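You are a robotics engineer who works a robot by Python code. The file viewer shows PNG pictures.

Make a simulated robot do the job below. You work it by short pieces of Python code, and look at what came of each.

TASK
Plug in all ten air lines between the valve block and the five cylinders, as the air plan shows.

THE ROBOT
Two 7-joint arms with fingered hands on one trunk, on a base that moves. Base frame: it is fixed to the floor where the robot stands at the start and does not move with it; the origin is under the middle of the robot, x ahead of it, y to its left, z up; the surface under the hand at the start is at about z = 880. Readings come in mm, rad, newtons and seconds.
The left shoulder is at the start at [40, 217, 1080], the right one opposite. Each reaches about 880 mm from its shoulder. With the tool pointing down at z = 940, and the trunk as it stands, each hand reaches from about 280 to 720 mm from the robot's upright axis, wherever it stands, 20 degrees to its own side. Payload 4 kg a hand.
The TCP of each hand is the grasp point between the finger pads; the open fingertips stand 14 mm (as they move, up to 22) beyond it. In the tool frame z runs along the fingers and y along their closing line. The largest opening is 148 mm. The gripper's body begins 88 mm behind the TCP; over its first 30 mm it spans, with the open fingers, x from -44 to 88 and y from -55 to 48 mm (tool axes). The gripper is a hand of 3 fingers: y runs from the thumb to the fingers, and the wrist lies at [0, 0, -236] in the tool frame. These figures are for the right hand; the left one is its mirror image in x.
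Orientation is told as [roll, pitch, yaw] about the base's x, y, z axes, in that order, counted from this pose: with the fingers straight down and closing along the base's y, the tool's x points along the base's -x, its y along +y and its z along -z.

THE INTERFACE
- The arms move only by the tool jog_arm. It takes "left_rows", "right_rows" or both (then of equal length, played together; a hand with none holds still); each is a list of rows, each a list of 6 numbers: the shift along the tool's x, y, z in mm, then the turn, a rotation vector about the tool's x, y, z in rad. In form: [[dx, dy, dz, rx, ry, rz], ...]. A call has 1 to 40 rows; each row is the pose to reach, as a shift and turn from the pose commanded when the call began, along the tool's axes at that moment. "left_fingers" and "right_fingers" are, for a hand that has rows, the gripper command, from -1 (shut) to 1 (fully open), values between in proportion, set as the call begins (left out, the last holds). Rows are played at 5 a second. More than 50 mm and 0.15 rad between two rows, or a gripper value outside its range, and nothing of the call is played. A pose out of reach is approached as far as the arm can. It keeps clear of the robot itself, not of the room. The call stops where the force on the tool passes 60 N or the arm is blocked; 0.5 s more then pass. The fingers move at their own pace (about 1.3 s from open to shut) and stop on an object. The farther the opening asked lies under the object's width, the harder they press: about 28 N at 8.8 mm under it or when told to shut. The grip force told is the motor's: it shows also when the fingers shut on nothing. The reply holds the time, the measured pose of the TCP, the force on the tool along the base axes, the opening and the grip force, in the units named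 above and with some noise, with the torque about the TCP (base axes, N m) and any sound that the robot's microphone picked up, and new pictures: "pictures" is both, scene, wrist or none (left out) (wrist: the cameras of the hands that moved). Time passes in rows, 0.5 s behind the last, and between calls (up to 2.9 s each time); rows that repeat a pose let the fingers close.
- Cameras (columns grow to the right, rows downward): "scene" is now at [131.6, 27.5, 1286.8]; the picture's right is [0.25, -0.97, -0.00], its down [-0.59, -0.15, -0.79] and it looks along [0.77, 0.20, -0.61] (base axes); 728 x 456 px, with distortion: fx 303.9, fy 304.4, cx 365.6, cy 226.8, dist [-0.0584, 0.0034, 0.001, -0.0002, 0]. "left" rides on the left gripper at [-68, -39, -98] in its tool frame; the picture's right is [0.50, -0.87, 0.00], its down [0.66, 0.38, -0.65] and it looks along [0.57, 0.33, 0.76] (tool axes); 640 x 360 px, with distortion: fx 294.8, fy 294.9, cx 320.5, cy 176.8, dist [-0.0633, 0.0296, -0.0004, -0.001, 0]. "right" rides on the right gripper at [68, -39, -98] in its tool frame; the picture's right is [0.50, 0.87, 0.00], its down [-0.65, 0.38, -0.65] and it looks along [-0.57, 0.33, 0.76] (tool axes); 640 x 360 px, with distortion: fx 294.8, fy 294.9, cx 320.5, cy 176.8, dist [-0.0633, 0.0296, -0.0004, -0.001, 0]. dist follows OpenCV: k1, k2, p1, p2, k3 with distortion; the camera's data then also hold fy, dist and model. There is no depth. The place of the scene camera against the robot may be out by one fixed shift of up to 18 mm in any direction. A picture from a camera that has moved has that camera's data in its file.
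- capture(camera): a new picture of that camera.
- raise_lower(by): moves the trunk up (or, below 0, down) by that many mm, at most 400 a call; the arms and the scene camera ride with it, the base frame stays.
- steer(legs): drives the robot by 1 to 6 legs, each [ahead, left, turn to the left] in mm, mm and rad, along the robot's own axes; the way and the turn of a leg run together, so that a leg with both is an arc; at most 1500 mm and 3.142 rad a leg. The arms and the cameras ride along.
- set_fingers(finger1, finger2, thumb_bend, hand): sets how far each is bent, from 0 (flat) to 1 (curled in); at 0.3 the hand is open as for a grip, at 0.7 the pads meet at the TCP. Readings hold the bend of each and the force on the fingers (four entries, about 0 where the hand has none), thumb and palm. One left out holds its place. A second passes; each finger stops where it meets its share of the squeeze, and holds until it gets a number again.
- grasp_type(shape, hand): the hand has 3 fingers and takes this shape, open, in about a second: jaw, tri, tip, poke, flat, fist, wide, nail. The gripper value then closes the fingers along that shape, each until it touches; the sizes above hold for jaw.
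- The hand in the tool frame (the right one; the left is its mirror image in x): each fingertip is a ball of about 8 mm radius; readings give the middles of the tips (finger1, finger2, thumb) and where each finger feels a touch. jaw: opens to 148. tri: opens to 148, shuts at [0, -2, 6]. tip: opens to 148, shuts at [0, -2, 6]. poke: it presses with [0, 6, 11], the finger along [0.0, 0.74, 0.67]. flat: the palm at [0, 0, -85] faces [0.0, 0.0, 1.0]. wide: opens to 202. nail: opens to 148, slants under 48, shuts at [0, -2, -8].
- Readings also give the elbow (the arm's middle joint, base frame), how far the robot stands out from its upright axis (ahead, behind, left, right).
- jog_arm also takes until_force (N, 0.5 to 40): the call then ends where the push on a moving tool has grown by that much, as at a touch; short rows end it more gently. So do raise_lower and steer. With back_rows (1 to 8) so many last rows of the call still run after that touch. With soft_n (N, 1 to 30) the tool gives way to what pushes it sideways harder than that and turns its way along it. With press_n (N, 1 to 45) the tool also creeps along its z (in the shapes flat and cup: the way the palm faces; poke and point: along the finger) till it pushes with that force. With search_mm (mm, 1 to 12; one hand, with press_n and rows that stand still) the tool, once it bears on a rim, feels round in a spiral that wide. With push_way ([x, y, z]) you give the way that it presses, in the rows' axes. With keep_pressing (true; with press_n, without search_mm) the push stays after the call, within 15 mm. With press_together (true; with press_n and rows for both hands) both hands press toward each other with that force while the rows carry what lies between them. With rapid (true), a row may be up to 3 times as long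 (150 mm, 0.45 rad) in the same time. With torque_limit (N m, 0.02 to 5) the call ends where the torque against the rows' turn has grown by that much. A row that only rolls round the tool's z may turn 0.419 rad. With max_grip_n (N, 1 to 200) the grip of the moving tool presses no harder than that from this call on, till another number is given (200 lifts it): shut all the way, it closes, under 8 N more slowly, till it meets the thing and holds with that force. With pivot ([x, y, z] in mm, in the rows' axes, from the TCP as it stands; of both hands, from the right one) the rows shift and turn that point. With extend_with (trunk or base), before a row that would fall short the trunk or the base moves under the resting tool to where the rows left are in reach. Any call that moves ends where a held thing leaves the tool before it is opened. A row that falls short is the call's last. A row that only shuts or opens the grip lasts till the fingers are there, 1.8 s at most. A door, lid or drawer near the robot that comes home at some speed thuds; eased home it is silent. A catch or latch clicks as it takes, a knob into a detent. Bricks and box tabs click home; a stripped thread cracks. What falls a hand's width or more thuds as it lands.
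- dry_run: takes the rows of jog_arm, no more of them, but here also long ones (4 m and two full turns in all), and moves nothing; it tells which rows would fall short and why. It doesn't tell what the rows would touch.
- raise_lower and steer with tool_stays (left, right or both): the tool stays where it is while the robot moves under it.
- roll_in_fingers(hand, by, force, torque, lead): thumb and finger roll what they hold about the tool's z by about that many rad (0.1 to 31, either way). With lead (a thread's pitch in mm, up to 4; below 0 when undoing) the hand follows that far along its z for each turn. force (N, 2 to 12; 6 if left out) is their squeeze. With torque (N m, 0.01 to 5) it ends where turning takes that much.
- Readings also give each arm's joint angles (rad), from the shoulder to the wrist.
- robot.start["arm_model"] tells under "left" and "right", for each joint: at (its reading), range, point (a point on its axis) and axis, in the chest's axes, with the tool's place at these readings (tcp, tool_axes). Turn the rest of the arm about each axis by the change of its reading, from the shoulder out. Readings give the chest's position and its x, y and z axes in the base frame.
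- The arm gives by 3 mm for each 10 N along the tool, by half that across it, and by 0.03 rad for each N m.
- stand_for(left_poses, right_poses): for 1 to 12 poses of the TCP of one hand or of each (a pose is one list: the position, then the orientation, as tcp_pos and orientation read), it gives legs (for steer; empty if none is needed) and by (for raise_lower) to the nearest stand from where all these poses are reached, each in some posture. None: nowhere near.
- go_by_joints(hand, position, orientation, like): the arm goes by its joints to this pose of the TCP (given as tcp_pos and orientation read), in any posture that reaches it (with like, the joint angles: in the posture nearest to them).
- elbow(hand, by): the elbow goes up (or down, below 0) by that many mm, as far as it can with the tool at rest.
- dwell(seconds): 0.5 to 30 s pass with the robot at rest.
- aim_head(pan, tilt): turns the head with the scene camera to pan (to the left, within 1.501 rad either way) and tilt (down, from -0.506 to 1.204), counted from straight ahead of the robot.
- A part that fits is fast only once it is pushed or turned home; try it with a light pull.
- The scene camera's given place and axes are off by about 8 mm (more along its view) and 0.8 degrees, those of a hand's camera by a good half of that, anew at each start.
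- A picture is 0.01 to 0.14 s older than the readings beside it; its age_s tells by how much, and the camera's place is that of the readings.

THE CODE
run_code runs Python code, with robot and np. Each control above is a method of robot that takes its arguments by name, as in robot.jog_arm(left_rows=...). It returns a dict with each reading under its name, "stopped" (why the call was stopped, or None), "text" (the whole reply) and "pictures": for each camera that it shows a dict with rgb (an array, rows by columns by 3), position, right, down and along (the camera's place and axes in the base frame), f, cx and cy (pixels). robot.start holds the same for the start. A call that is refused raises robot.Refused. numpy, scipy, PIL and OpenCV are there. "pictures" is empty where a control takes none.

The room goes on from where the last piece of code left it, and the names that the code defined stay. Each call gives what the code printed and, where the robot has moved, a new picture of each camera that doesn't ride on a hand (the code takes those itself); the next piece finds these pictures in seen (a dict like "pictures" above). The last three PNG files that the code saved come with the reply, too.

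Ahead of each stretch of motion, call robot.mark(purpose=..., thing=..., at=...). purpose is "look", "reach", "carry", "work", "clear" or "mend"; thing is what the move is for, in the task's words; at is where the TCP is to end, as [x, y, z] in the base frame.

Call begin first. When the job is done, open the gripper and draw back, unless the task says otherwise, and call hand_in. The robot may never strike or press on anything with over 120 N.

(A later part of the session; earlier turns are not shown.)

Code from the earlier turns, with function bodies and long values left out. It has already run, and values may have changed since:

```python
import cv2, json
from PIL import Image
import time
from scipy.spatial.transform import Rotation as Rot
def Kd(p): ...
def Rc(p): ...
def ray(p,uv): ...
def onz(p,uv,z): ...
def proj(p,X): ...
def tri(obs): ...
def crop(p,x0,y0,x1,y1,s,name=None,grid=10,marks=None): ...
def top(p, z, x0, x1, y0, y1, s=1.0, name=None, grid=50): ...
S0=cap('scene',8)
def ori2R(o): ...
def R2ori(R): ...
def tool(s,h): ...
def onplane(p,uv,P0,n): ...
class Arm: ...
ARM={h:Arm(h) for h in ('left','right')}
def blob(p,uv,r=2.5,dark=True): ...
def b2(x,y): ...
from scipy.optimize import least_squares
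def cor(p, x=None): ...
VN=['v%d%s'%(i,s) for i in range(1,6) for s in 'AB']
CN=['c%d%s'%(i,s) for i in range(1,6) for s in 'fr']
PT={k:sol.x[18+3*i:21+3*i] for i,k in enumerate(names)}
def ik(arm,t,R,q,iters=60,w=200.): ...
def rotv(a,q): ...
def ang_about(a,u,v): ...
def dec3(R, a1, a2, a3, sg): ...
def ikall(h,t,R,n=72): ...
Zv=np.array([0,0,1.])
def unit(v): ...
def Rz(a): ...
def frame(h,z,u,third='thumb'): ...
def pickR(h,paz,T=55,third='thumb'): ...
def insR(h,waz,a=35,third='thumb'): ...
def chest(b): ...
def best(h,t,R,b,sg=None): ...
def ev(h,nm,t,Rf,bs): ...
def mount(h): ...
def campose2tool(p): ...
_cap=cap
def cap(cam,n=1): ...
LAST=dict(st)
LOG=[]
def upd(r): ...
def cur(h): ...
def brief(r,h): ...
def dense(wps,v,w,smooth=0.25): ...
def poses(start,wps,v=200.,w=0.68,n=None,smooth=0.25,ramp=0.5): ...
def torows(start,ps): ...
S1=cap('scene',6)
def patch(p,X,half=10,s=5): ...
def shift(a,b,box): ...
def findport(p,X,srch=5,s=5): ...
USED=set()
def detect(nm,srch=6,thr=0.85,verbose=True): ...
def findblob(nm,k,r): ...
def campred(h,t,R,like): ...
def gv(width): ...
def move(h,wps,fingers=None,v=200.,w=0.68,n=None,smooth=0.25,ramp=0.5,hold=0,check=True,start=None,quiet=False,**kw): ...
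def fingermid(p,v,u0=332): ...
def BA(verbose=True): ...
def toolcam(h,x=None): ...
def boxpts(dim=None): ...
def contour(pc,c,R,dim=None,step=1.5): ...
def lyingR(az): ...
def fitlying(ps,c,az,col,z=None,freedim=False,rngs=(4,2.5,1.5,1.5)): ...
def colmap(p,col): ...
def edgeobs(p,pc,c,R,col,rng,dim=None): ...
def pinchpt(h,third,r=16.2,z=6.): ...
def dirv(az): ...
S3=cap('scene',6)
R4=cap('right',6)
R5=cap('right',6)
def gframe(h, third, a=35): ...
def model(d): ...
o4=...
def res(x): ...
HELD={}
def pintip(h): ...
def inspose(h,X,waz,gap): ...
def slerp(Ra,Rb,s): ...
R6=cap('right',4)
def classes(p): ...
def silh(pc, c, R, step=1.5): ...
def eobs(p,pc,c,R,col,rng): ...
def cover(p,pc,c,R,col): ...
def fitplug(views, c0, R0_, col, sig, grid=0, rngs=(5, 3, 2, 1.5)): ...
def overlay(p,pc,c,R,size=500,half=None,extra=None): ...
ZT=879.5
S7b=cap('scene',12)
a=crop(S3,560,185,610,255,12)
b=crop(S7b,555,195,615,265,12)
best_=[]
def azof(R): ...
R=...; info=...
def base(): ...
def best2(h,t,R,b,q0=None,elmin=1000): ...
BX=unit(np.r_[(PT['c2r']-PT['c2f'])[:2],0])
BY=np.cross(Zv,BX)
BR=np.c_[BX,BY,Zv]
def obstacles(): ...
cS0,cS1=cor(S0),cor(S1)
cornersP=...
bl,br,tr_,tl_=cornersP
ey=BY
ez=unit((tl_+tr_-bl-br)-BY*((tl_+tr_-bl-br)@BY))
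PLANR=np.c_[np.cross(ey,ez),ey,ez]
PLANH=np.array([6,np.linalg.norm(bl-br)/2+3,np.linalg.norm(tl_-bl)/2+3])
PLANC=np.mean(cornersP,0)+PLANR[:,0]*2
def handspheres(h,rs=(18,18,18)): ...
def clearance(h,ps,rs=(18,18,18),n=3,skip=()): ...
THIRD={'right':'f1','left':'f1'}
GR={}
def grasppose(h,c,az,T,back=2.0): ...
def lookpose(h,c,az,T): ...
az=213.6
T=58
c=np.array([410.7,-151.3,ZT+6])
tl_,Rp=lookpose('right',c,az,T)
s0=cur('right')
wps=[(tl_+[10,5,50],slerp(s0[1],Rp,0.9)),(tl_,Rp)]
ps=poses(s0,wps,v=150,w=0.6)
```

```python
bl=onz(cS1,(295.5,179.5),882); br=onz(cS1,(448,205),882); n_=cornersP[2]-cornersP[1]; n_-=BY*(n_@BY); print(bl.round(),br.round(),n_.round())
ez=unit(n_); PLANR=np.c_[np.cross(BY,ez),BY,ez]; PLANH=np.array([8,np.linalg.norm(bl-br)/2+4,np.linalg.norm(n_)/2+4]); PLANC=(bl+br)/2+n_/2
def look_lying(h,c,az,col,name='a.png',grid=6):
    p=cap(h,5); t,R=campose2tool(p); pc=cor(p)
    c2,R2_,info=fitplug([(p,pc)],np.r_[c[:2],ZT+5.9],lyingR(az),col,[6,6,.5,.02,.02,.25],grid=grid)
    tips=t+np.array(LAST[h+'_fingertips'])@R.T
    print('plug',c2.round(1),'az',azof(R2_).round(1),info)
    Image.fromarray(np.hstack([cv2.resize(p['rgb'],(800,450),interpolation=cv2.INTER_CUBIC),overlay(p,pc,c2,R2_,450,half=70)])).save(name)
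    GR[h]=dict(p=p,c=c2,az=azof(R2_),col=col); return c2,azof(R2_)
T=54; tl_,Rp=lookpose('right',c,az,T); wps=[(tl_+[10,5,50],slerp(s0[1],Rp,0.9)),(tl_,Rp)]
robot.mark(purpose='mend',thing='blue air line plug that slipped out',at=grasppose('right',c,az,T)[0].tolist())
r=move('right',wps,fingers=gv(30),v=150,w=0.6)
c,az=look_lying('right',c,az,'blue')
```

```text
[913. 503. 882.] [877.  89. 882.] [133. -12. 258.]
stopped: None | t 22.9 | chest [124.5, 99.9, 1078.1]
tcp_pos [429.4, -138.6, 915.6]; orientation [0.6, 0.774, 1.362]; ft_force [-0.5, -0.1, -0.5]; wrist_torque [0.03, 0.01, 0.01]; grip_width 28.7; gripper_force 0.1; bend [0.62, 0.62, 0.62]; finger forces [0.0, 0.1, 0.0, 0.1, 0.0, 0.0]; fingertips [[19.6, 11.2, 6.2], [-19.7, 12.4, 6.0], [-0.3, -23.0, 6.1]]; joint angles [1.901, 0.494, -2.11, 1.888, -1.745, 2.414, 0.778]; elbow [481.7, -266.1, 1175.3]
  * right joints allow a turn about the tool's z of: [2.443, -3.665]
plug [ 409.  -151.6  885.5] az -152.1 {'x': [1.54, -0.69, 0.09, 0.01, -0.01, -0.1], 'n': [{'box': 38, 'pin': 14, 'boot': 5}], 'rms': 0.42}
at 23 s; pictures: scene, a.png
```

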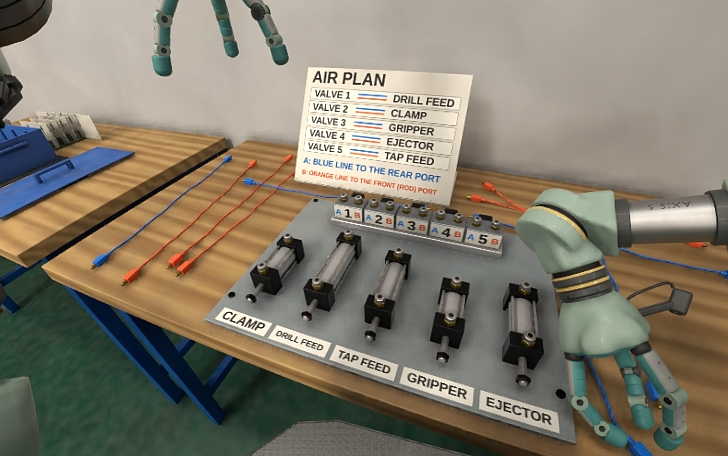

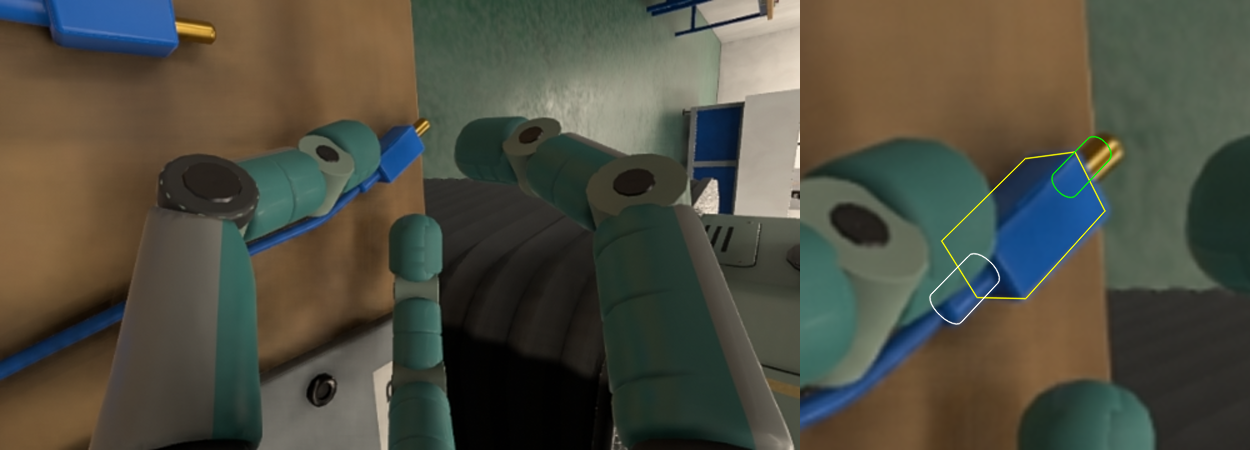

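```python
p=GR['right']['p']; R8=p
a=crop(p,0,0,190,70,5,grid=10); b=crop(p,270,80,360,170,7,grid=10)
Image.fromarray(np.hstack([np.vstack([a,np.zeros((280,950,3),np.uint8)]),b])).save('a.png')
```

```text
at 23 s; pictures: a.png
```

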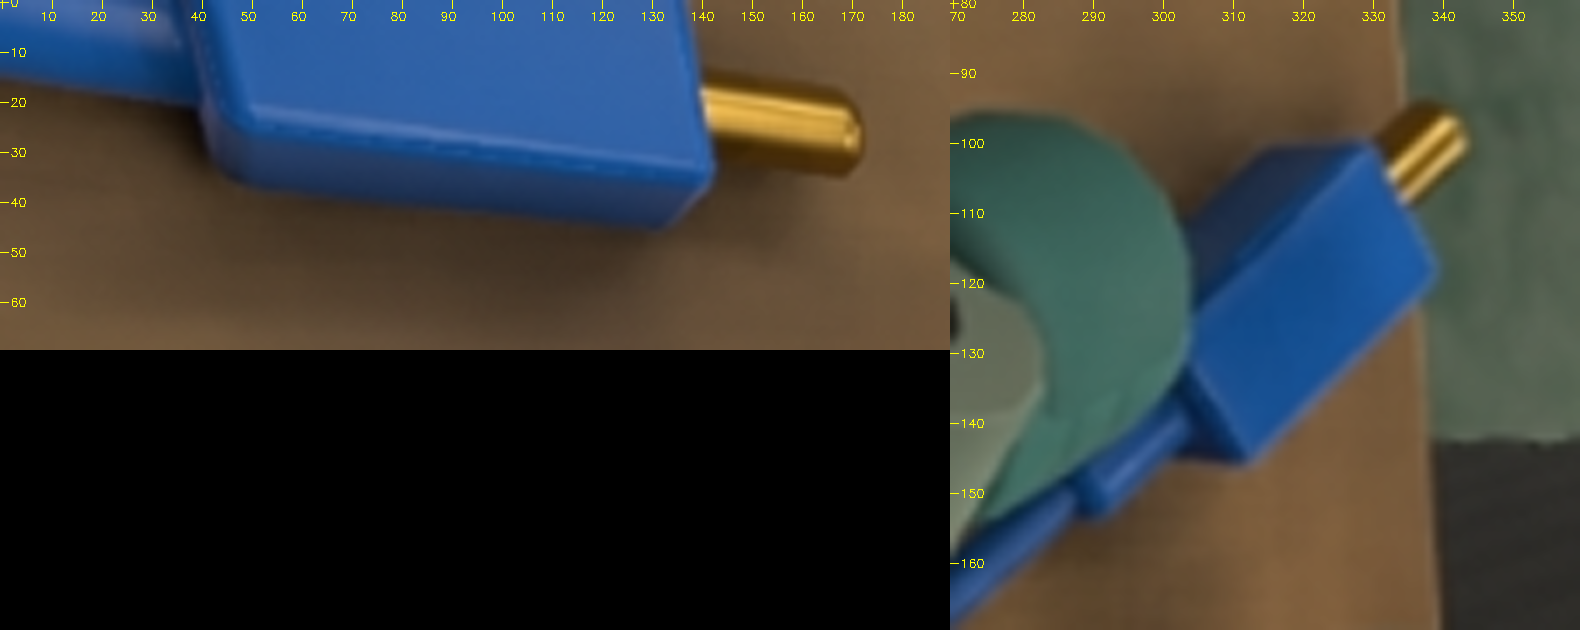

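```python
def model(d):
    L,W,H,PL,BL=d; m={'pin':[L/2+PL,0,0],'boot':[-L/2-BL,0,0]}
    for a,i in (('f',1),('r',-1)):
        for b,k in (('t',1),('b',-1)):
            for c_,j in (('n',1),('f',-1)): m[a+b+c_]=[i*L/2,j*W/2,k*H/2]
    return m
sets=[(R4,{**o4,'ftn':(329.5,121.5),'ftf':(342,141),'rtf':(316.5,179),'rbn':(283.5,158.5),'fbn':(310,122.5)},(563.5,-143,171)),
      (R8,{'ftn':(329,99.5),'ftf':(340,118),'rtf':(312.5,146.3),'rtn':(302.5,130),'fbn':(314,100.3),'pin':(340.5,97.5),'boot':(288,150)},(409,-151.6,212)),
      (R8,{'ftf':(143.5,35.5),'rtf':(47,25),'fbf':(134,46.5),'rbf':(44,37),'pin':(169,26.3)},(495.4,-196.4,177))]
def res(x):
    m=model(x[12:]); r=[]
    for i,(p,o,_) in enumerate(sets):
        c=np.r_[x[4*i:4*i+2],ZT+x[14]/2+x[4*i+3]]; R=lyingR(x[4*i+2]); pc=cor(p)
        for k,uv in o.items(): r.append((proj(pc,c+R@np.array(m[k]))-uv)/(0.7 if i<2 else 1.2))
        r.append([x[4*i+3]/1.])
    r.append([(x[7]-x[11])/0.1])
    return np.concatenate(r)
sol=least_squares(res,np.r_[np.concatenate([np.r_[s[2],0] for s in sets]),22,12,12,12,8]); print(sol.x[:12].reshape(3,4).round(1),sol.x[12:].round(2)); print(sol.fun.round(1))
pc=cor(R8); c8=np.r_[sol.x[8:10],ZT+6+sol.x[11]]; print('pin dia',np.linalg.norm(onz(pc,(155,14.8),c8[2])-onz(pc,(153,33.5),c8[2])))
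```

```text
[[ 562.  -141.7  168.8   -0.9]
 [ 409.1 -151.2  208.3    0.4]
 [ 493.7 -196.5  176.5    0.4]] [23.58 11.88 12.17 11.51  9.48]
[ 0.5 -0.3  0.  -0.4  0.  -1.2 -1.5  0.7  0.2  0.1  0.1 -0.7 -0.7  0.9  1.8  0.9 -0.9  0.6  0.1 -1.2  0.6  2.6  0.6  0.3 -3.5 -0.9  2.3 -4.5  0.8  1.7 -0.4  0.4  0.4  0.2 -2.2  0.5  0.8 -1.2  0.1
  0.7  2.4 -0.3  0.4  0.3]
pin dia 6.46896516944783
at 23 s; pictures: none, as the robot has not moved
```

```python
DIM=np.array([23.6,11.8,11.8]); PINL=11.7; PINR=2.9; BOOTL=9.6; BOOTR=3.1
ims=[]
for sg,az0 in (([6,6,.5,.02,.02,.25],213),([6,6,1,.15,.15,.25],213)):
    c2,R2_,info=fitplug([(R8,cor(R8))],np.r_[409,-152,ZT+6],lyingR(az0),'blue',sg,rngs=(6,4,3,2,1.5)); print(c2.round(1),azof(R2_).round(1),info); ims.append(overlay(R8,cor(R8),c2,R2_,450,half=50))
m=model([24,12,12,12,10]); o=sets[1][1]; pc=cor(R8)
def res(x):
    R=lyingR(210)@Rot.from_rotvec(x[3:]).as_matrix()
    return np.r_[np.concatenate([(proj(pc,x[:3]+R@np.array(m[k]))-uv)/0.7 for k,uv in o.items()]),(x[2]-ZT-6)/1]
sol=least_squares(res,[409,-151,885.5,0,0,0]); print(sol.x.round(2),sol.fun.round(1))
ims.append(overlay(R8,pc,sol.x[:3],lyingR(210)@Rot.from_rotvec(sol.x[3:]).as_matrix(),450,half=50))
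Image.fromarray(np.hstack(ims)).save('a.png')
```

```text
[ 408.9 -151.6  885.5] -154.1 {'x': [-0.12, -0.36, 0.04, 0.01, -0.01, -0.12], 'n': [{'box': 45, 'pin': 15, 'boot': 5}], 'rms': 0.41}
[ 408.8 -151.7  885.4] -154.1 {'x': [-0.02, -0.4, -0.11, 0.04, -0.02, -0.12], 'n': [{'box': 43, 'pin': 18, 'boot': 5}], 'rms': 0.41}
[ 407.59 -151.17  884.6     0.02   -0.06   -0.01] [ 1.6  0.1 -0.5  0.4  1.   1.5 -1.1 -2.   1.2  0.5 -1.5 -1.3 -0.5  0.8 -0.9]
at 23 s; pictures: a.png
```

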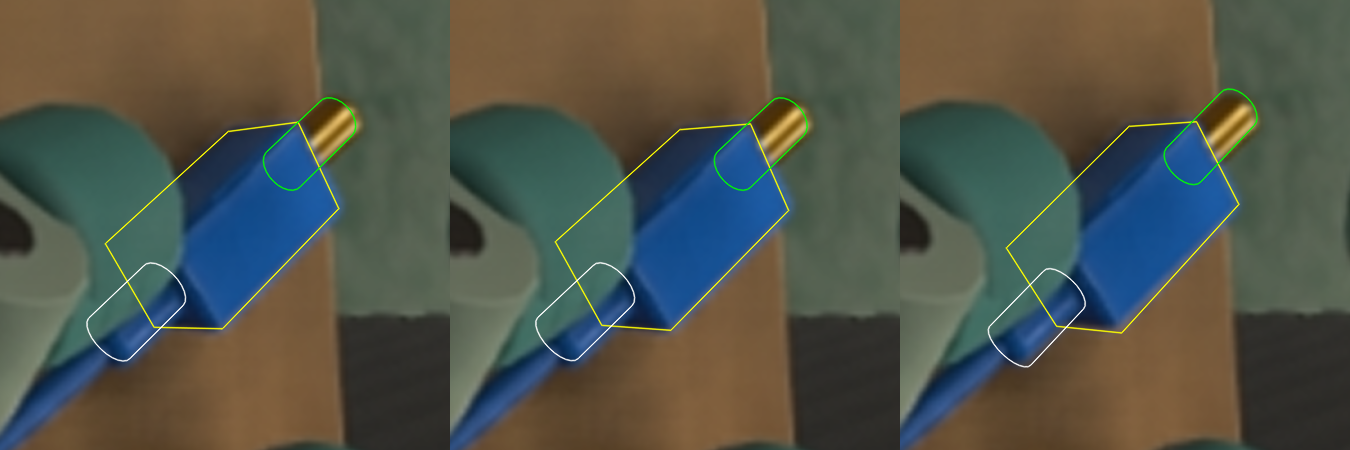

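```python
DIM=np.array([23.8,11.9,11.9]); PINL=11.8
def descend(h,c,az,T,press=3.5,width=21,back=2.0):
    s0=campose2tool(GR[h]['p']); t,Rp=grasppose(h,c,az,T,back)
    ps=poses(s0,[(t+[0,0,7]-2*dirv(az),Rp),(t+[0,0,2],Rp)],v=45,smooth=0.08,ramp=0.3)
    ps+=[(t+[0,0,z],Rp) for z in (-0.3*press,-0.75*press,-press)]
    r=upd(robot.jog_arm(**{h+'_rows':torows(s0,ps),h+'_fingers':gv(width)})); return r
def inhand(h,col,name='a.png',a=None,p=None):
    if p is None: p=cap(h,5)
    tips=np.array(LAST[h+'_fingertips']); pair=tips[1:] if THIRD[h]=='f1' else tips[:2]
    G=gframe(h,THIRD[h],GR[h].get('a',35) if a is None else a); P0=pair.mean(0); tc=toolcam(h)
    c,R,info=fitplug([(p,tc)],P0+G@[2,0,-1.5],G,col,[3,.5,3,.1,.2,.06],rngs=(6,4,3,2,1.5))
    HELD[h]=(c,R); GR[h]['ph']=p
    print('pinch in plug frame',(R.T@(P0-c)).round(1),'turn',Rot.from_matrix(G.T@R).as_rotvec().round(2),'third',(R.T@(tips[0 if THIRD[h]=='f1' else 2]-c)).round(1),'pair gap',np.linalg.norm(pair[0]-pair[1]).round(1),'pin',pintip(h).round(1),info['n'],info['rms'])
    if name: Image.fromarray(np.hstack([cv2.resize(p['rgb'],(800,450),interpolation=cv2.INTER_CUBIC),overlay(p,tc,c,R,450,half=60)])).save(name)
    return p
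c=np.array([408.6,-151.5,885.5]); az=207.5; T=55; GR['right']['a']=90-T
r=descend('right',c,az,T); brief(r,'right')
c2,az2=look_lying('right',c,az,'blue','b.png',grid=0)
t,R=campose2tool(GR['right']['p']); print('tips rel plug',((t+np.array(r['right_fingertips'])@R.T-c2)@lyingR(az2)).round(1))
```

```text
stopped: None | t 24.7 | chest [124.2, 99.8, 1078.2]
tcp_pos [411.0, -150.2, 898.5]; orientation [0.618, 0.796, 1.268]; ft_force [1.3, -2.0, 8.0]; wrist_torque [-0.13, 0.0, -0.01]; grip_width 21.0; gripper_force 0.0; bend [0.64, 0.65, 0.64]; finger forces [0.0, 1.6, 0.1, 0.0, 6.6, 0.0]; fingertips [[16.4, 9.4, 5.9], [-14.9, 10.2, 4.8], [0.0, -16.7, 5.6]]; joint angles [1.833, 0.578, -2.094, 1.923, -1.726, 2.379, 0.901]; elbow [474.6, -295.9, 1147.1]
  * right_touch: [-, [-22.3, 9.5, 10.8], [-5.3, -17.4, 13.3]]
  * right joints allow a turn about the tool's z of: [2.269, -3.84]
plug [ 409.7 -150.4  885.7] az -148.2 {'x': [-1.53, -0.45, 0.3, -0.0, -0.01, 0.07], 'n': [{'box': 24, 'pin': 10, 'boot': 12}], 'rms': 0.5}
tips rel plug [[ 14.1  -0.1  25.7]
 [ -3.2 -15.1   4.3]
 [ -0.6  15.5   3.5]]
at 25 s; pictures: scene, b.png
```

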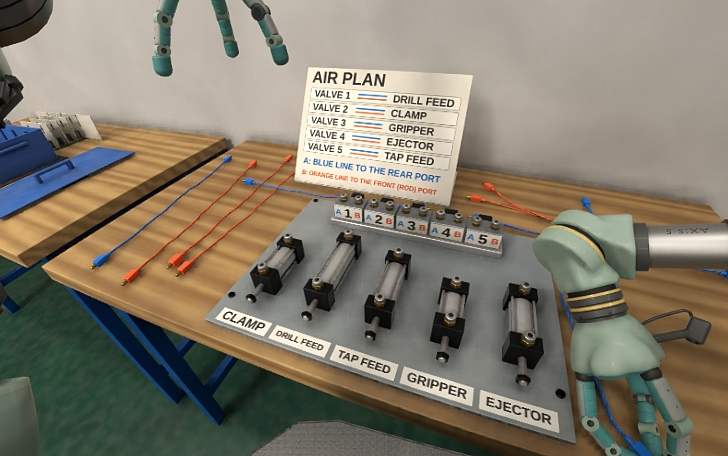

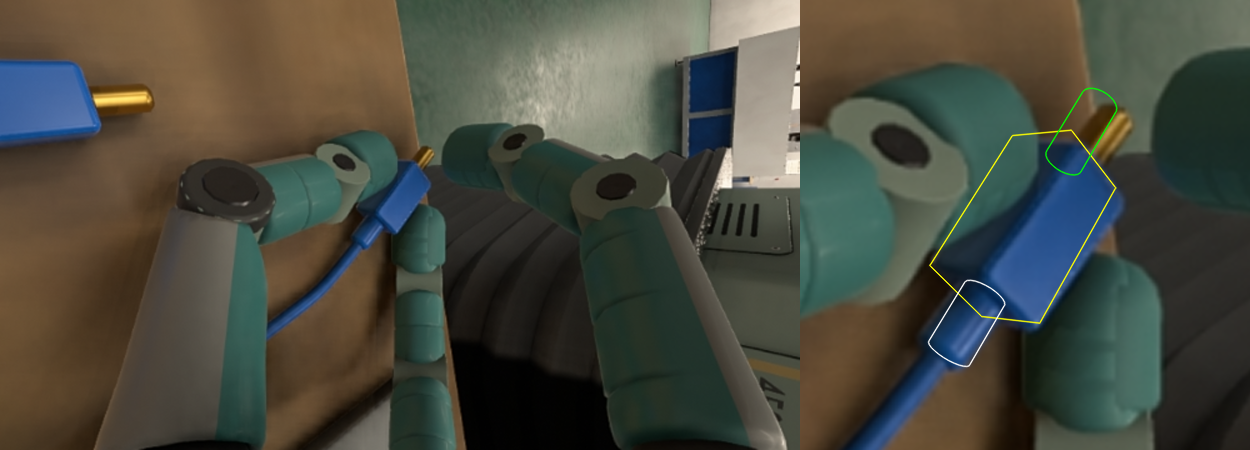

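```python
def escore(views,c,R,col):
    s=0
    for p,pc in views:
        for X,n,U,w,nm in eobs(p,pc,c,R,col,1.5):
            e=(proj(pc,c+R@X)-U)@n; s+=w*np.exp(-(e/0.8)**2/2)*(1.5 if nm=='pin' else 1)
    return s
_fit1=fitplug
def fitplug(views,c0,R0_,col,sig,grid=0,rngs=(5,3,2,1.5),starts=8):
    sig=np.array(sig,float); f=lambda x:(c0+R0_@x[:3],R0_@Rot.from_rotvec(x[3:]).as_matrix()); rs_=np.random.RandomState(0)
    def run(x,rngs):
        for rng in rngs:
            O=[eobs(p,pc,*f(x),col,rng) for p,pc in views]
            A=[(pc,np.array([o[0] for o in ob]),np.array([o[1] for o in ob]),np.array([o[2] for o in ob]),np.sqrt([o[3] for o in ob])) for ob,(p,pc) in zip(O,views) if ob]
            def res(x):
                c,R=f(x); r=[x/sig]
                for pc,X,N,U,W in A:
                    e=((proj(pc,c+X@R.T)-U)*N).sum(1); s=max(rng/2.5,0.7)
                    r.append(np.sign(e)*np.sqrt(np.log1p((e/s)**2))*W*0.7)
                return np.concatenate(r)
            sol=least_squares(res,x,x_scale=[1,1,1,.05,.05,.05],max_nfev=12); x=sol.x
        sc=escore(views,*f(x),col)-0.7*((x/sig)**2).sum()
        return sc,x,O,sol
    x0=np.zeros(6)
    if grid:
        cand=[np.array([a,b,0,0,0,e]) for a in np.arange(-grid,grid+.1,1.5) for b in np.arange(-grid,grid+.1,1.5) for e in (-0.2,0,0.2)]
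        x0=max(cand,key=lambda x:sum(cover(p,pc,*f(x),col) for p,pc in views)-0.01*np.abs(x[:2]).sum()-2*abs(x[5]))
    R_=[run(x0,rngs)]
    for i in range(starts):
        xb=max(R_,key=lambda a:a[0])[1] if i>=starts//2 else x0
        R_.append(run(xb+rs_.randn(6)*np.minimum(sig*0.7,[1.3,1.3,1.3,.05,.08,.08]),rngs[-3:]))
    sc,x,O,sol=max(R_,key=lambda a:a[0])
    info={'x':x.round(2).tolist(),'n':[{k:sum(o[4]==k for o in ob) for k in ('box','pin','boot')} for ob in O],'rms':round(float(sc),1)}
    return (*f(x),info)
robot.mark(purpose='mend',thing='blue air line plug',at=LAST['right_tcp_pos'])
r=upd(robot.jog_arm(right_rows=[[0]*6]*2,right_fingers=gv(2),max_grip_n=25)); brief(r,'right')
t0=time.time(); inhand('right','blue'); print(time.time()-t0)
```

```text
stopped: None | t 25.7 | chest [124.1, 99.9, 1078.1]
tcp_pos [410.2, -150.2, 897.4]; orientation [0.62, 0.796, 1.268]; ft_force [-0.2, -0.6, 1.8]; wrist_torque [-0.06, 0.01, 0.03]; grip_width 10.9; gripper_force 24.6; bend [0.7, 0.67, 0.66]; finger forces [3.4, 3.6, 0.0, 0.1, 4.0, 0.0]; fingertips [[6.1, 3.0, 6.1], [-10.8, 8.6, 4.9], [0.1, -13.9, 4.4]]; joint angles [1.831, 0.578, -2.094, 1.923, -1.726, 2.375, 0.902]; elbow [470.8, -295.1, 1146.2]
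  * left_mean force: [-0.01, 0.05, 0.26]
  * right_mean force: [0.72, -0.59, 5.57]
  * right_touch: [[0.4, -0.5, 9.6], [-9.0, 2.7, 5.6], [-3.1, -10.0, 6.2]]
  * right joints allow a turn about the tool's z of: [2.269, -3.84]
pinch in plug frame [-1.7 -0.   2.1] turn [ 0.    0.03 -0.  ] third [ 6.6  0.8 11.9] pair gap 25.0 pin [ 5.2  3.5 27. ] [{'box': 15, 'pin': 0, 'boot': 8}] 7.1
5.095815420150757
at 26 s; pictures: scene, a.png
```

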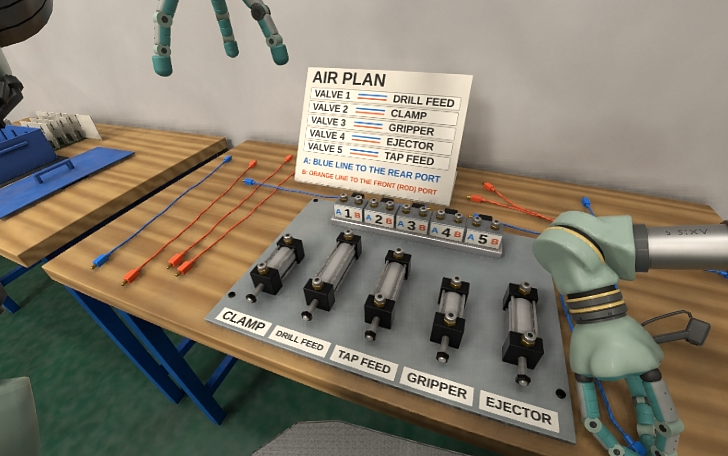

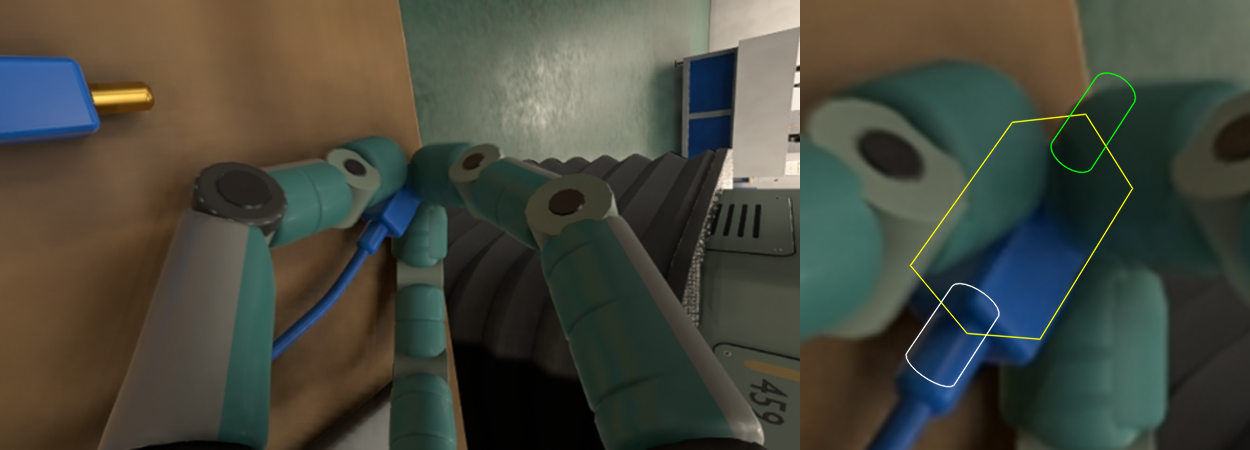

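```python
from scipy.optimize import minimize
_an=np.linspace(0,2*np.pi,14,endpoint=False)
def parts():
    out=[]
    b=0.5; B=[]
    for s in boxpts():
        for ax in range(3):
            q=s-np.sign(s)*b; q[ax]=s[ax]; B.append(q)
    out.append(np.array(B))
    ring=np.c_[np.zeros(14),np.cos(_an),np.sin(_an)]; x0=DIM[0]/2
    out.append(np.vstack([ring*PINR+[x0,0,0],ring*PINR+[x0+PINL-1,0,0],ring*(PINR-0.9)+[x0+PINL,0,0]]))
    out.append(np.vstack([ring*BOOTR+[-x0,0,0],ring*BOOTR+[-x0-BOOTL,0,0]]))
    return out
def softpoly(uv,Q,soft):
    h=cv2.convexHull(uv.astype(np.float32)).reshape(-1,2).astype(float); d=np.roll(h,-1,0)-h; L=np.linalg.norm(d,axis=1); k=L>1e-4; h,d,L=h[k],d[k],L[k]
    n=np.c_[d[:,1],-d[:,0]]/L[:,None]
    if (n[0]@(h[0]-uv.mean(0)))<0: n=-n
    lo,hi=uv.min(0)-2*soft,uv.max(0)+2*soft; m=(Q[:,0]>lo[0])&(Q[:,0]<hi[0])&(Q[:,1]>lo[1])&(Q[:,1]<hi[1])
    o=np.zeros(len(Q)); o[m]=np.clip(0.5-(Q[m]@n.T-(h*n).sum(1)).max(1)/soft,0,1); return o
def softcls(p,col):
    if 'sc'+col in p: return p['sc'+col]
    a=p['rgbf']+3; s=a.sum(2); R,G,B=a[...,0],a[...,1],a[...,2]; cl=lambda x:np.clip(0.5+x,0,1)
    if col=='blue': m=cl(((B-G)/s-0.05)/0.06)*(B>R*0.95)
    else: m=cl((((R-G)-1.8*(G-B))/s-0.05)/0.08)*((R-G)>0.08*s)
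    fing=cl(((G-R)/s-0.005)/0.02)*(1-m)
    br=cl((0.35-B/R)/0.1)*(1-m)*(R>G)
    br=np.maximum(br,cv2.morphologyEx(br.astype(np.float32),cv2.MORPH_CLOSE,np.ones((5,5),np.uint8))*(1-m)*(1-fing))
    p['sc'+col]=(m,fing,br); return p['sc'+col]
def occmask(p,Q):
    # where a finger may lie in front of the plug (the two fingers beside the camera)
    if p['cam']=='scene' or 'tips' not in p: return np.ones(len(Q))
    h=p['cam']; tc=toolcam(h); o=np.zeros(len(Q))
    for tip in (p['tips'][0],p['tips'][2]):
        e=unit([0.866*(1 if h=='right' else -1),0.5,0]) if tip is p['tips'][0] or np.allclose(tip,p['tips'][0]) else np.array([0,-1.,0])
        r=tip@e
        for X in [tip+k*(e*13+[0,0,-21.5]) for k in np.linspace(0,1,6)]+[e*((r+13)*(1-k)+k*(r*0.55+38.5))+[0,0,-15.5-26.5*k] for k in np.linspace(0,1,6)]:
            dep=(X-tc['position'])@tc['along']; o=np.maximum(o,np.linalg.norm(Q-proj(tc,X),axis=1)<12*tc['f']/dep)
    return o
def fitplug(views,c0,R0_,col,sig,grid=0,starts=4,**kw):
    sig=np.array(sig,float); f=lambda x:(c0+R0_@x[:3],R0_@Rot.from_rotvec(x[3:]).as_matrix()); PP=parts(); V=[]
    for p,pc in views:
        uv=proj(pc,c0); dep=(c0-pc['position'])@pc['along']; sc=pc['f']/dep; hf=int((30+grid)*sc)+3; Hh,Ww=p['rgb'].shape[:2]
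        xs=np.arange(max(int(uv[0])-hf,0),min(int(uv[0])+hf,Ww)); ys=np.arange(max(int(uv[1])-hf,0),min(int(uv[1])+hf,Hh))
        X,Y=np.meshgrid(xs,ys); X,Y=X.ravel(),Y.ravel(); Q=np.c_[X,Y].astype(float)
        m,fg,br=[a[Y,X] for a in softcls(p,col)]; occ=fg*occmask(p,Q)
        V.append((pc,Q,m-(1-m-occ).clip(0,1),0.8*(br-(1-br-occ-m).clip(0,1)*0.7-0.3*m),1/sc))
    def score(x,soft=1.2):
        c,R=f(x); s=0
        for pc,Q,w,wp,k in V:
            U=[proj(pc,c+P@R.T) for P in PP]; b,pn,bt=[softpoly(u,Q,soft) for u in U]
            body=np.maximum(b,bt)
            if (pc['position']-c)@R[:,0]>DIM[0]/2: body=body*(1-pn)
            else: pn=pn*(1-body)
            s+=(body@w+pn@wp)*k
        return s/3-0.5*((x/sig)**2).sum()
    st_=np.minimum(sig,[2,2,2,.1,.1,.1]); rs_=np.random.RandomState(0)
    cand=[np.zeros(6)]+[rs_.uniform(-1,1,6)*np.minimum(sig*1.6,[max(grid,6),max(grid,6),6,.3,.3,.4]) for i in range(300)]
    cand.sort(key=lambda x:-score(x,3.)); out=[]
    for x in cand[:starts]:
        s=minimize(lambda y:-score(y*st_,2.),x/st_,method='Nelder-Mead',options=dict(initial_simplex=np.vstack([x/st_,x/st_+np.eye(6)*0.8]),maxfev=200,xatol=0.05,fatol=0.1)); out.append((s.fun,s.x))
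    y=min(out,key=lambda a:a[0])[1]
    for k in (0.5,0.25):
        s=minimize(lambda y:-score(y*st_),y,method='Nelder-Mead',options=dict(initial_simplex=np.vstack([y,y+np.eye(6)*k]),maxfev=300,xatol=0.02,fatol=0.02)); y=s.x
    x=y*st_
    return (*f(x),{'x':x.round(2).tolist(),'n':'','rms':round(-s.fun,1)})
def cap(cam,n=1):
    p=_cap(cam,n); p['cam']=cam
    if cam!='scene': p['tips']=np.array(LAST[cam+'_fingertips'])
    return p
R9=GR['right']['p']; R10=GR['right']['ph']
R5['tips']=np.array([[2.0,0.5,3.3],[-10.5,7.9,6.0],[-0.2,-13.9,6.6]]); R6['tips']=np.array([[0.7,0.1,1.7],[-9.5,6.6,5.7],[-0.5,-13.1,5.2]]); R10['tips']=np.array(LAST['right_fingertips']); R9['tips']=np.array(LOG[-2]['right_fingertips'])
ims=[]; tc=toolcam('right'); G=gframe('right','f1',35); t0=time.time()
for p in (R8,R9):
    c,R,info=fitplug([(p,cor(p))],np.r_[409,-151.5,ZT+6],lyingR(208),'blue',[5,5,1,.02,.02,.2]); print(c.round(1),azof(R).round(1),info); ims.append(overlay(p,cor(p),c,R,300,half=55))
for p in (R5,R6,R10):
    P0=p['tips'][1:].mean(0); c,R,info=fitplug([(p,tc)],P0+G@[1,0,-2],G,'blue',[4,.5,3,.1,.2,.06]); print((R.T@(P0-c)).round(1),info); ims.append(overlay(p,tc,c,R,300,half=55))
Image.fromarray(np.hstack(ims)).save('a.png'); print(time.time()-t0)
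```

```text
[ 409.7 -151.6  887. ] -152.8 {'x': [-0.55, 0.43, 1.53, 0.01, -0.01, -0.01], 'n': '', 'rms': 222.2}
[ 411.6 -149.8  888.8] -153.8 {'x': [-3.1, -0.27, 3.35, -0.0, -0.02, -0.03], 'n': '', 'rms': 309.5}
[ 5.3  0.2 -3.1] {'x': [-6.54, -0.22, 4.51, 0.04, -0.1, -0.02], 'n': '', 'rms': 167.1}
[-0.5 -0.5  3.6] {'x': [-1.17, 0.33, -1.69, -0.05, 0.19, -0.01], 'n': '', 'rms': 125.3}
[ 3.1 -0.   0.5] {'x': [-4.08, 0.07, 1.72, -0.05, 0.06, -0.02], 'n': '', 'rms': 222.7}
14.07895541191101
at 26 s; pictures: a.png
```

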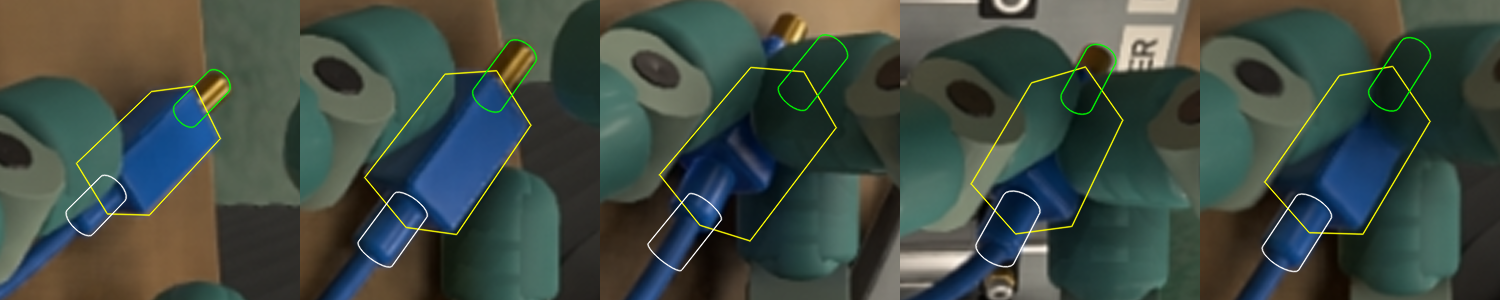

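```python
def softcls(p,col):
    if 'sd'+col in p: return p['sd'+col]
    a=p['rgbf']+3; s=a.sum(2); R,G,B=a[...,0],a[...,1],a[...,2]; cl=lambda x:np.clip(0.5+x,0,1)
    if col=='blue':
        thr=np.interp((R+1)/(G+1),[0.55,0.85],[0.17,0.05]); m=cl(((B-G)/s-thr)/(thr*1.2))*(B>R*0.95)
    else: m=cl((((R-G)-1.8*(G-B))/s-0.07)/0.12)*((R-G)>0.08*s)
    fing=cl(((G-R)/s-0.005)/0.02)*(1-m)
    br=cl((0.33-B/R)/0.1)*(1-m)*(R>G)
    br=np.maximum(br,cv2.morphologyEx(br.astype(np.float32),cv2.MORPH_CLOSE,np.ones((5,5),np.uint8))*(1-m)*(1-fing))
    p['sd'+col]=(m,fing,br); return p['sd'+col]
s0=cur('right'); t,R=s0; b_=-5.5*dirv(207.5)
ps=[(t+[0,0,1.5],R),(t+[0,0,4],R),(t+b_*0.5+[0,0,5],R),(t+b_+[0,0,4],R),(t+b_+[0,0,1],R),(t+b_+[0,0,-0.5],R)]
r=upd(robot.jog_arm(right_rows=torows(s0,ps),right_fingers=gv(21))); brief(r,'right')
R11=cap('right',4)
r=upd(robot.set_fingers(finger2=0.76,thumb_bend=0.76,hand='right')); brief(r,'right')
R12=inhand('right','blue',name=None)
c,R,info=fitplug([(R11,cor(R11))],np.r_[409,-151.5,ZT+6],lyingR(208),'blue',[5,5,1,.02,.02,.2]); print(c.round(1),azof(R).round(1),info)
Image.fromarray(np.hstack([overlay(R11,cor(R11),c,R,500,half=60),overlay(R12,toolcam('right'),*HELD['right'],500,half=60)])).save('a.png')
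```

```text
stopped: None | t 27.7 | chest [124.1, 99.9, 1078.1]
tcp_pos [414.5, -147.6, 896.9]; orientation [0.619, 0.798, 1.267]; ft_force [0.7, -1.5, 7.0]; wrist_torque [-0.06, 0.04, -0.05]; grip_width 21.8; gripper_force 0.0; bend [0.65, 0.65, 0.64]; finger forces [0.0, 2.0, 0.1, 0.0, 5.6, 0.0]; fingertips [[16.0, 8.9, 6.0], [-15.2, 8.9, 5.0], [-0.3, -16.1, 6.1]]; joint angles [1.834, 0.564, -2.1, 1.902, -1.728, 2.382, 0.887]; elbow [472.7, -288.6, 1149.8]
  * right_touch: [-, [-21.7, 8.4, 10.7], [-5.5, -16.8, 13.6]]
  * right joints allow a turn about the tool's z of: [2.269, -3.84]
stopped: None | t 28.6 | chest [124.4, 100.0, 1078.1]
tcp_pos [414.0, -146.6, 897.4]; orientation [0.621, 0.797, 1.268]; ft_force [0.2, 0.3, 3.1]; wrist_torque [-0.03, 0.0, 0.01]; grip_width 9.8; gripper_force 9.4; bend [0.65, 0.66, 0.68]; finger forces [0.0, 8.6, 0.1, 0.0, 10.8, 0.0]; fingertips [[16.0, 8.9, 6.0], [-10.8, 10.9, 5.0], [0.6, -8.7, 5.9]]; joint angles [1.831, 0.564, -2.098, 1.902, -1.728, 2.377, 0.888]; elbow [476.1, -289.2, 1147.3]
  * left_mean force: [0.24, 0.18, -0.13]
  * right_mean force: [0.63, -0.53, 3.43]
  * right_touch: [-, [-8.9, 6.3, 4.6], [-3.5, -7.3, 7.3]]
pinch in plug frame [-3.5 -0.3  2.1] turn [-0.06 -0.08  0.02] third [11.2  2.3 19. ] pair gap 22.7 pin [ 8.9  8.3 27.7]  157.1
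[ 410.  -150.1  886.3] -149.5 {'x': [-1.54, -0.75, 0.77, -0.0, -0.01, 0.04], 'n': '', 'rms': 155.3}
at 29 s; pictures: scene, a.png
```

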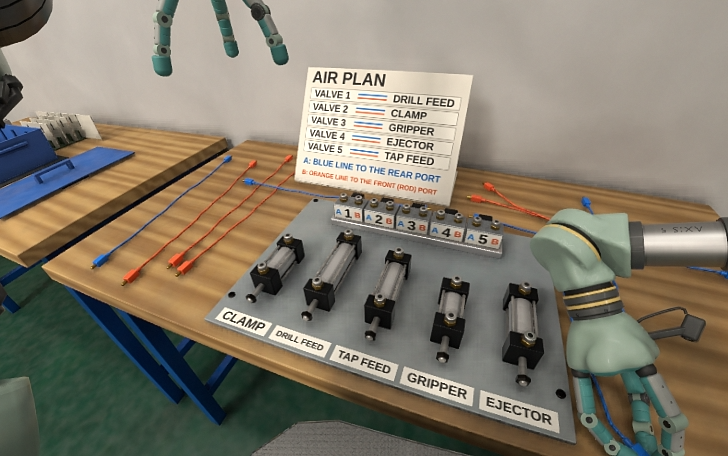

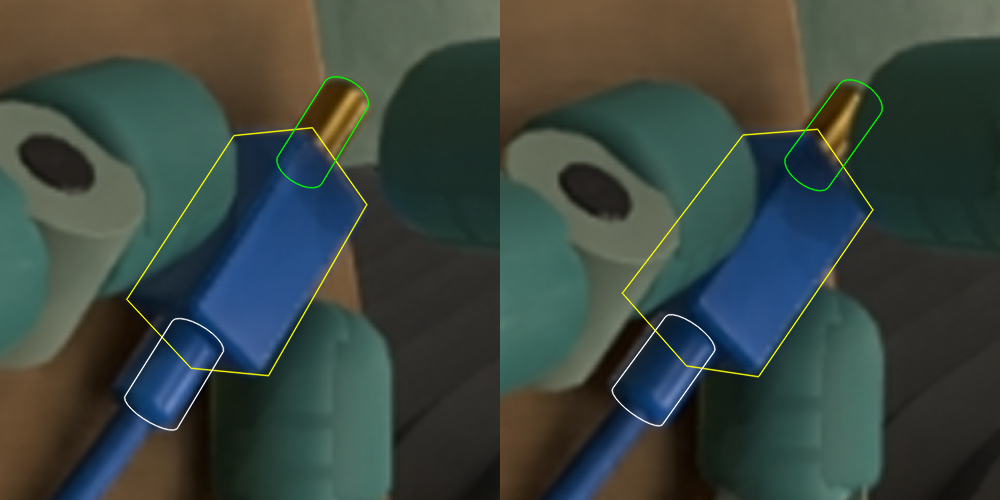

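```python
s0=cur('right'); t,R=s0
ti,Ri=inspose('right',PT['c4r'],-150,18)
robot.mark(purpose='carry',thing='blue air line to the gripper cylinder rear port',at=ti.tolist())
r=move('right',[(t+[6,0,20],R),(t+[35,0,70],slerp(R,Ri,0.35))],v=110,w=0.55)
R13=inhand('right','blue')
```

```text
stopped: None | t 30.8 | chest [124.1, 99.4, 1078.1]
tcp_pos [449.3, -148.1, 965.8]; orientation [0.197, 0.328, 1.025]; ft_force [-0.5, -0.5, 0.4]; wrist_torque [0.02, 0.01, 0.01]; grip_width 10.5; gripper_force 7.6; bend [0.65, 0.67, 0.68]; finger forces [0.0, 7.9, 0.1, 0.0, 7.9, 0.0]; fingertips [[16.0, 8.9, 6.0], [-11.4, 9.9, 4.2], [0.0, -11.4, 5.7]]; joint angles [2.051, 0.812, -1.826, 2.101, -1.756, 2.208, 1.052]; elbow [405.5, -362.0, 1199.0]
  * right_touch: [-, [-8.9, 5.1, 4.6], [-2.1, -6.8, 5.8]]
  * right joints allow a turn about the tool's z of: [2.269, -4.014]
pinch in plug frame [-4.  -0.   0.4] turn [-0.04 -0.06 -0.01] third [11.5  1.8 18.3] pair gap 24.2 pin [ 8.9  7.8 26.9]  221.9
at 31 s; pictures: scene, a.png
```

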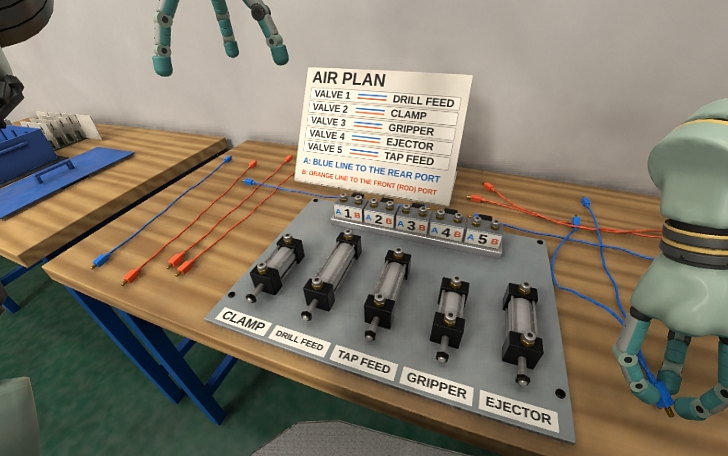

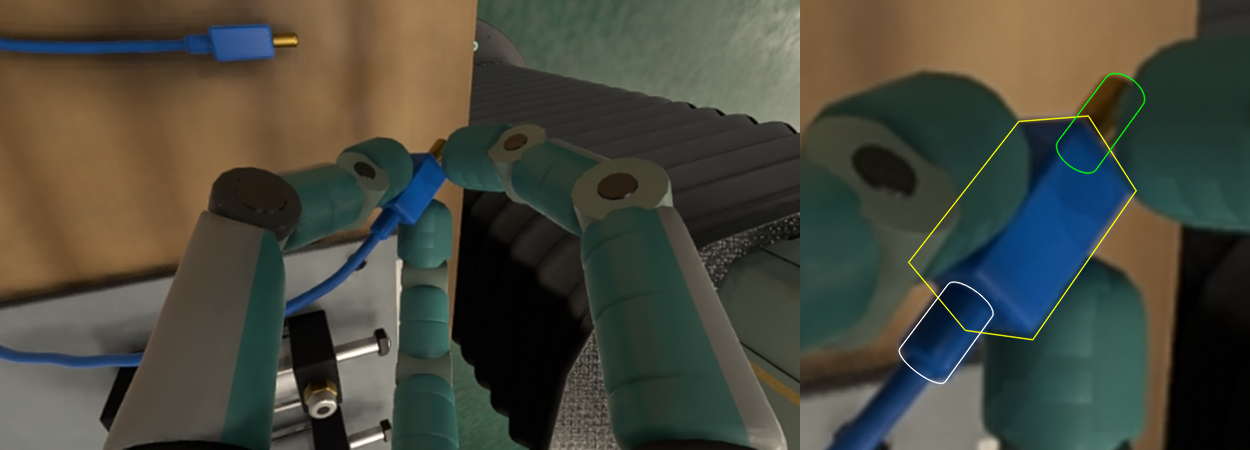

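```python
s0=cur('right')
def tilted(h,waz,extra):
    t,R=inspose(h,[0,0,0],waz,0); w=dirv(waz); return rotv(unit(np.cross(Zv,w)),np.radians(extra))@R
Rh=tilted('right',-160,15); print(Rh[:,2])
wps=[(np.array([490,-160,1130.]),slerp(s0[1],Rh,0.5)),(np.array([610,-178,1260.]),Rh),(np.array([715,-190,1300.]),Rh),(np.array([735,-192,1345.]),Rh)]
ps=poses(s0,wps,v=170,w=0.6); print(len(ps)); print(robot.dry_run(right_rows=torows(s0,ps))['text']); print(best2('right',*ps[-1],base()))
```

```text
[ 0.76449083  0.24832987 -0.59488323]
18
every row is in reach
right fingertips at the last pose, as now bent (base frame): [[728.0, -193.0, 1327.0], [736.0, -176.0, 1346.0], [744.0, -198.0, 1346.0]]
 [+1] 0.71 [2.3, 0.7, -1.3, 1.1, -2.1, 1.8, 0.7] E[390, -330, 1270] [-1] 0.80 [2.1, 0.6, -1.0, 1.1, 2.1, -2.0, -1.2] E[420, -320, 1250] D581
at 31 s; pictures: scene
```

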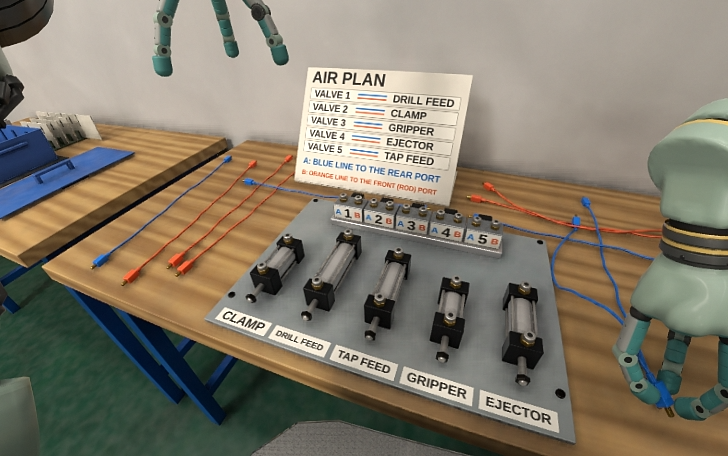

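```python
r=move('right',wps,v=170,w=0.6,max_grip_n=200)
R14=inhand('right','blue'); S14=cap('scene',6)
crop(S14,480,60,728,300,4,'b.png',grid=20);
```

```text
stopped: None | t 34.9 | chest [124.2, 97.2, 1079.6]
tcp_pos [733.0, -191.5, 1345.8]; orientation [-0.582, -0.771, 1.074]; ft_force [-0.6, 0.0, 0.2]; wrist_torque [-0.01, 0.01, 0.03]; grip_width 10.4; gripper_force 8.7; bend [0.65, 0.67, 0.68]; finger forces [0.0, 7.9, 0.0, 0.0, 7.9, 0.0]; fingertips [[16.0, 8.9, 6.0], [-11.4, 9.9, 4.2], [0.0, -11.4, 5.7]]; joint angles [2.335, 0.705, -1.47, 1.114, -1.967, 1.723, 0.717]; elbow [373.8, -329.3, 1283.8]
  * right_touch: [-, [-9.6, 5.0, 5.8], [-1.9, -5.6, 5.8]]
  * right joints allow a turn about the tool's z of: [2.618, -3.665]
pinch in plug frame [-4.  -0.3  0.6] turn [-0.07 -0.18 -0.03] third [13.4  1.6 16.7] pair gap 24.2 pin [10.6  9.3 24.9]  213.2
at 38 s; pictures: scene, a.png, b.png
```

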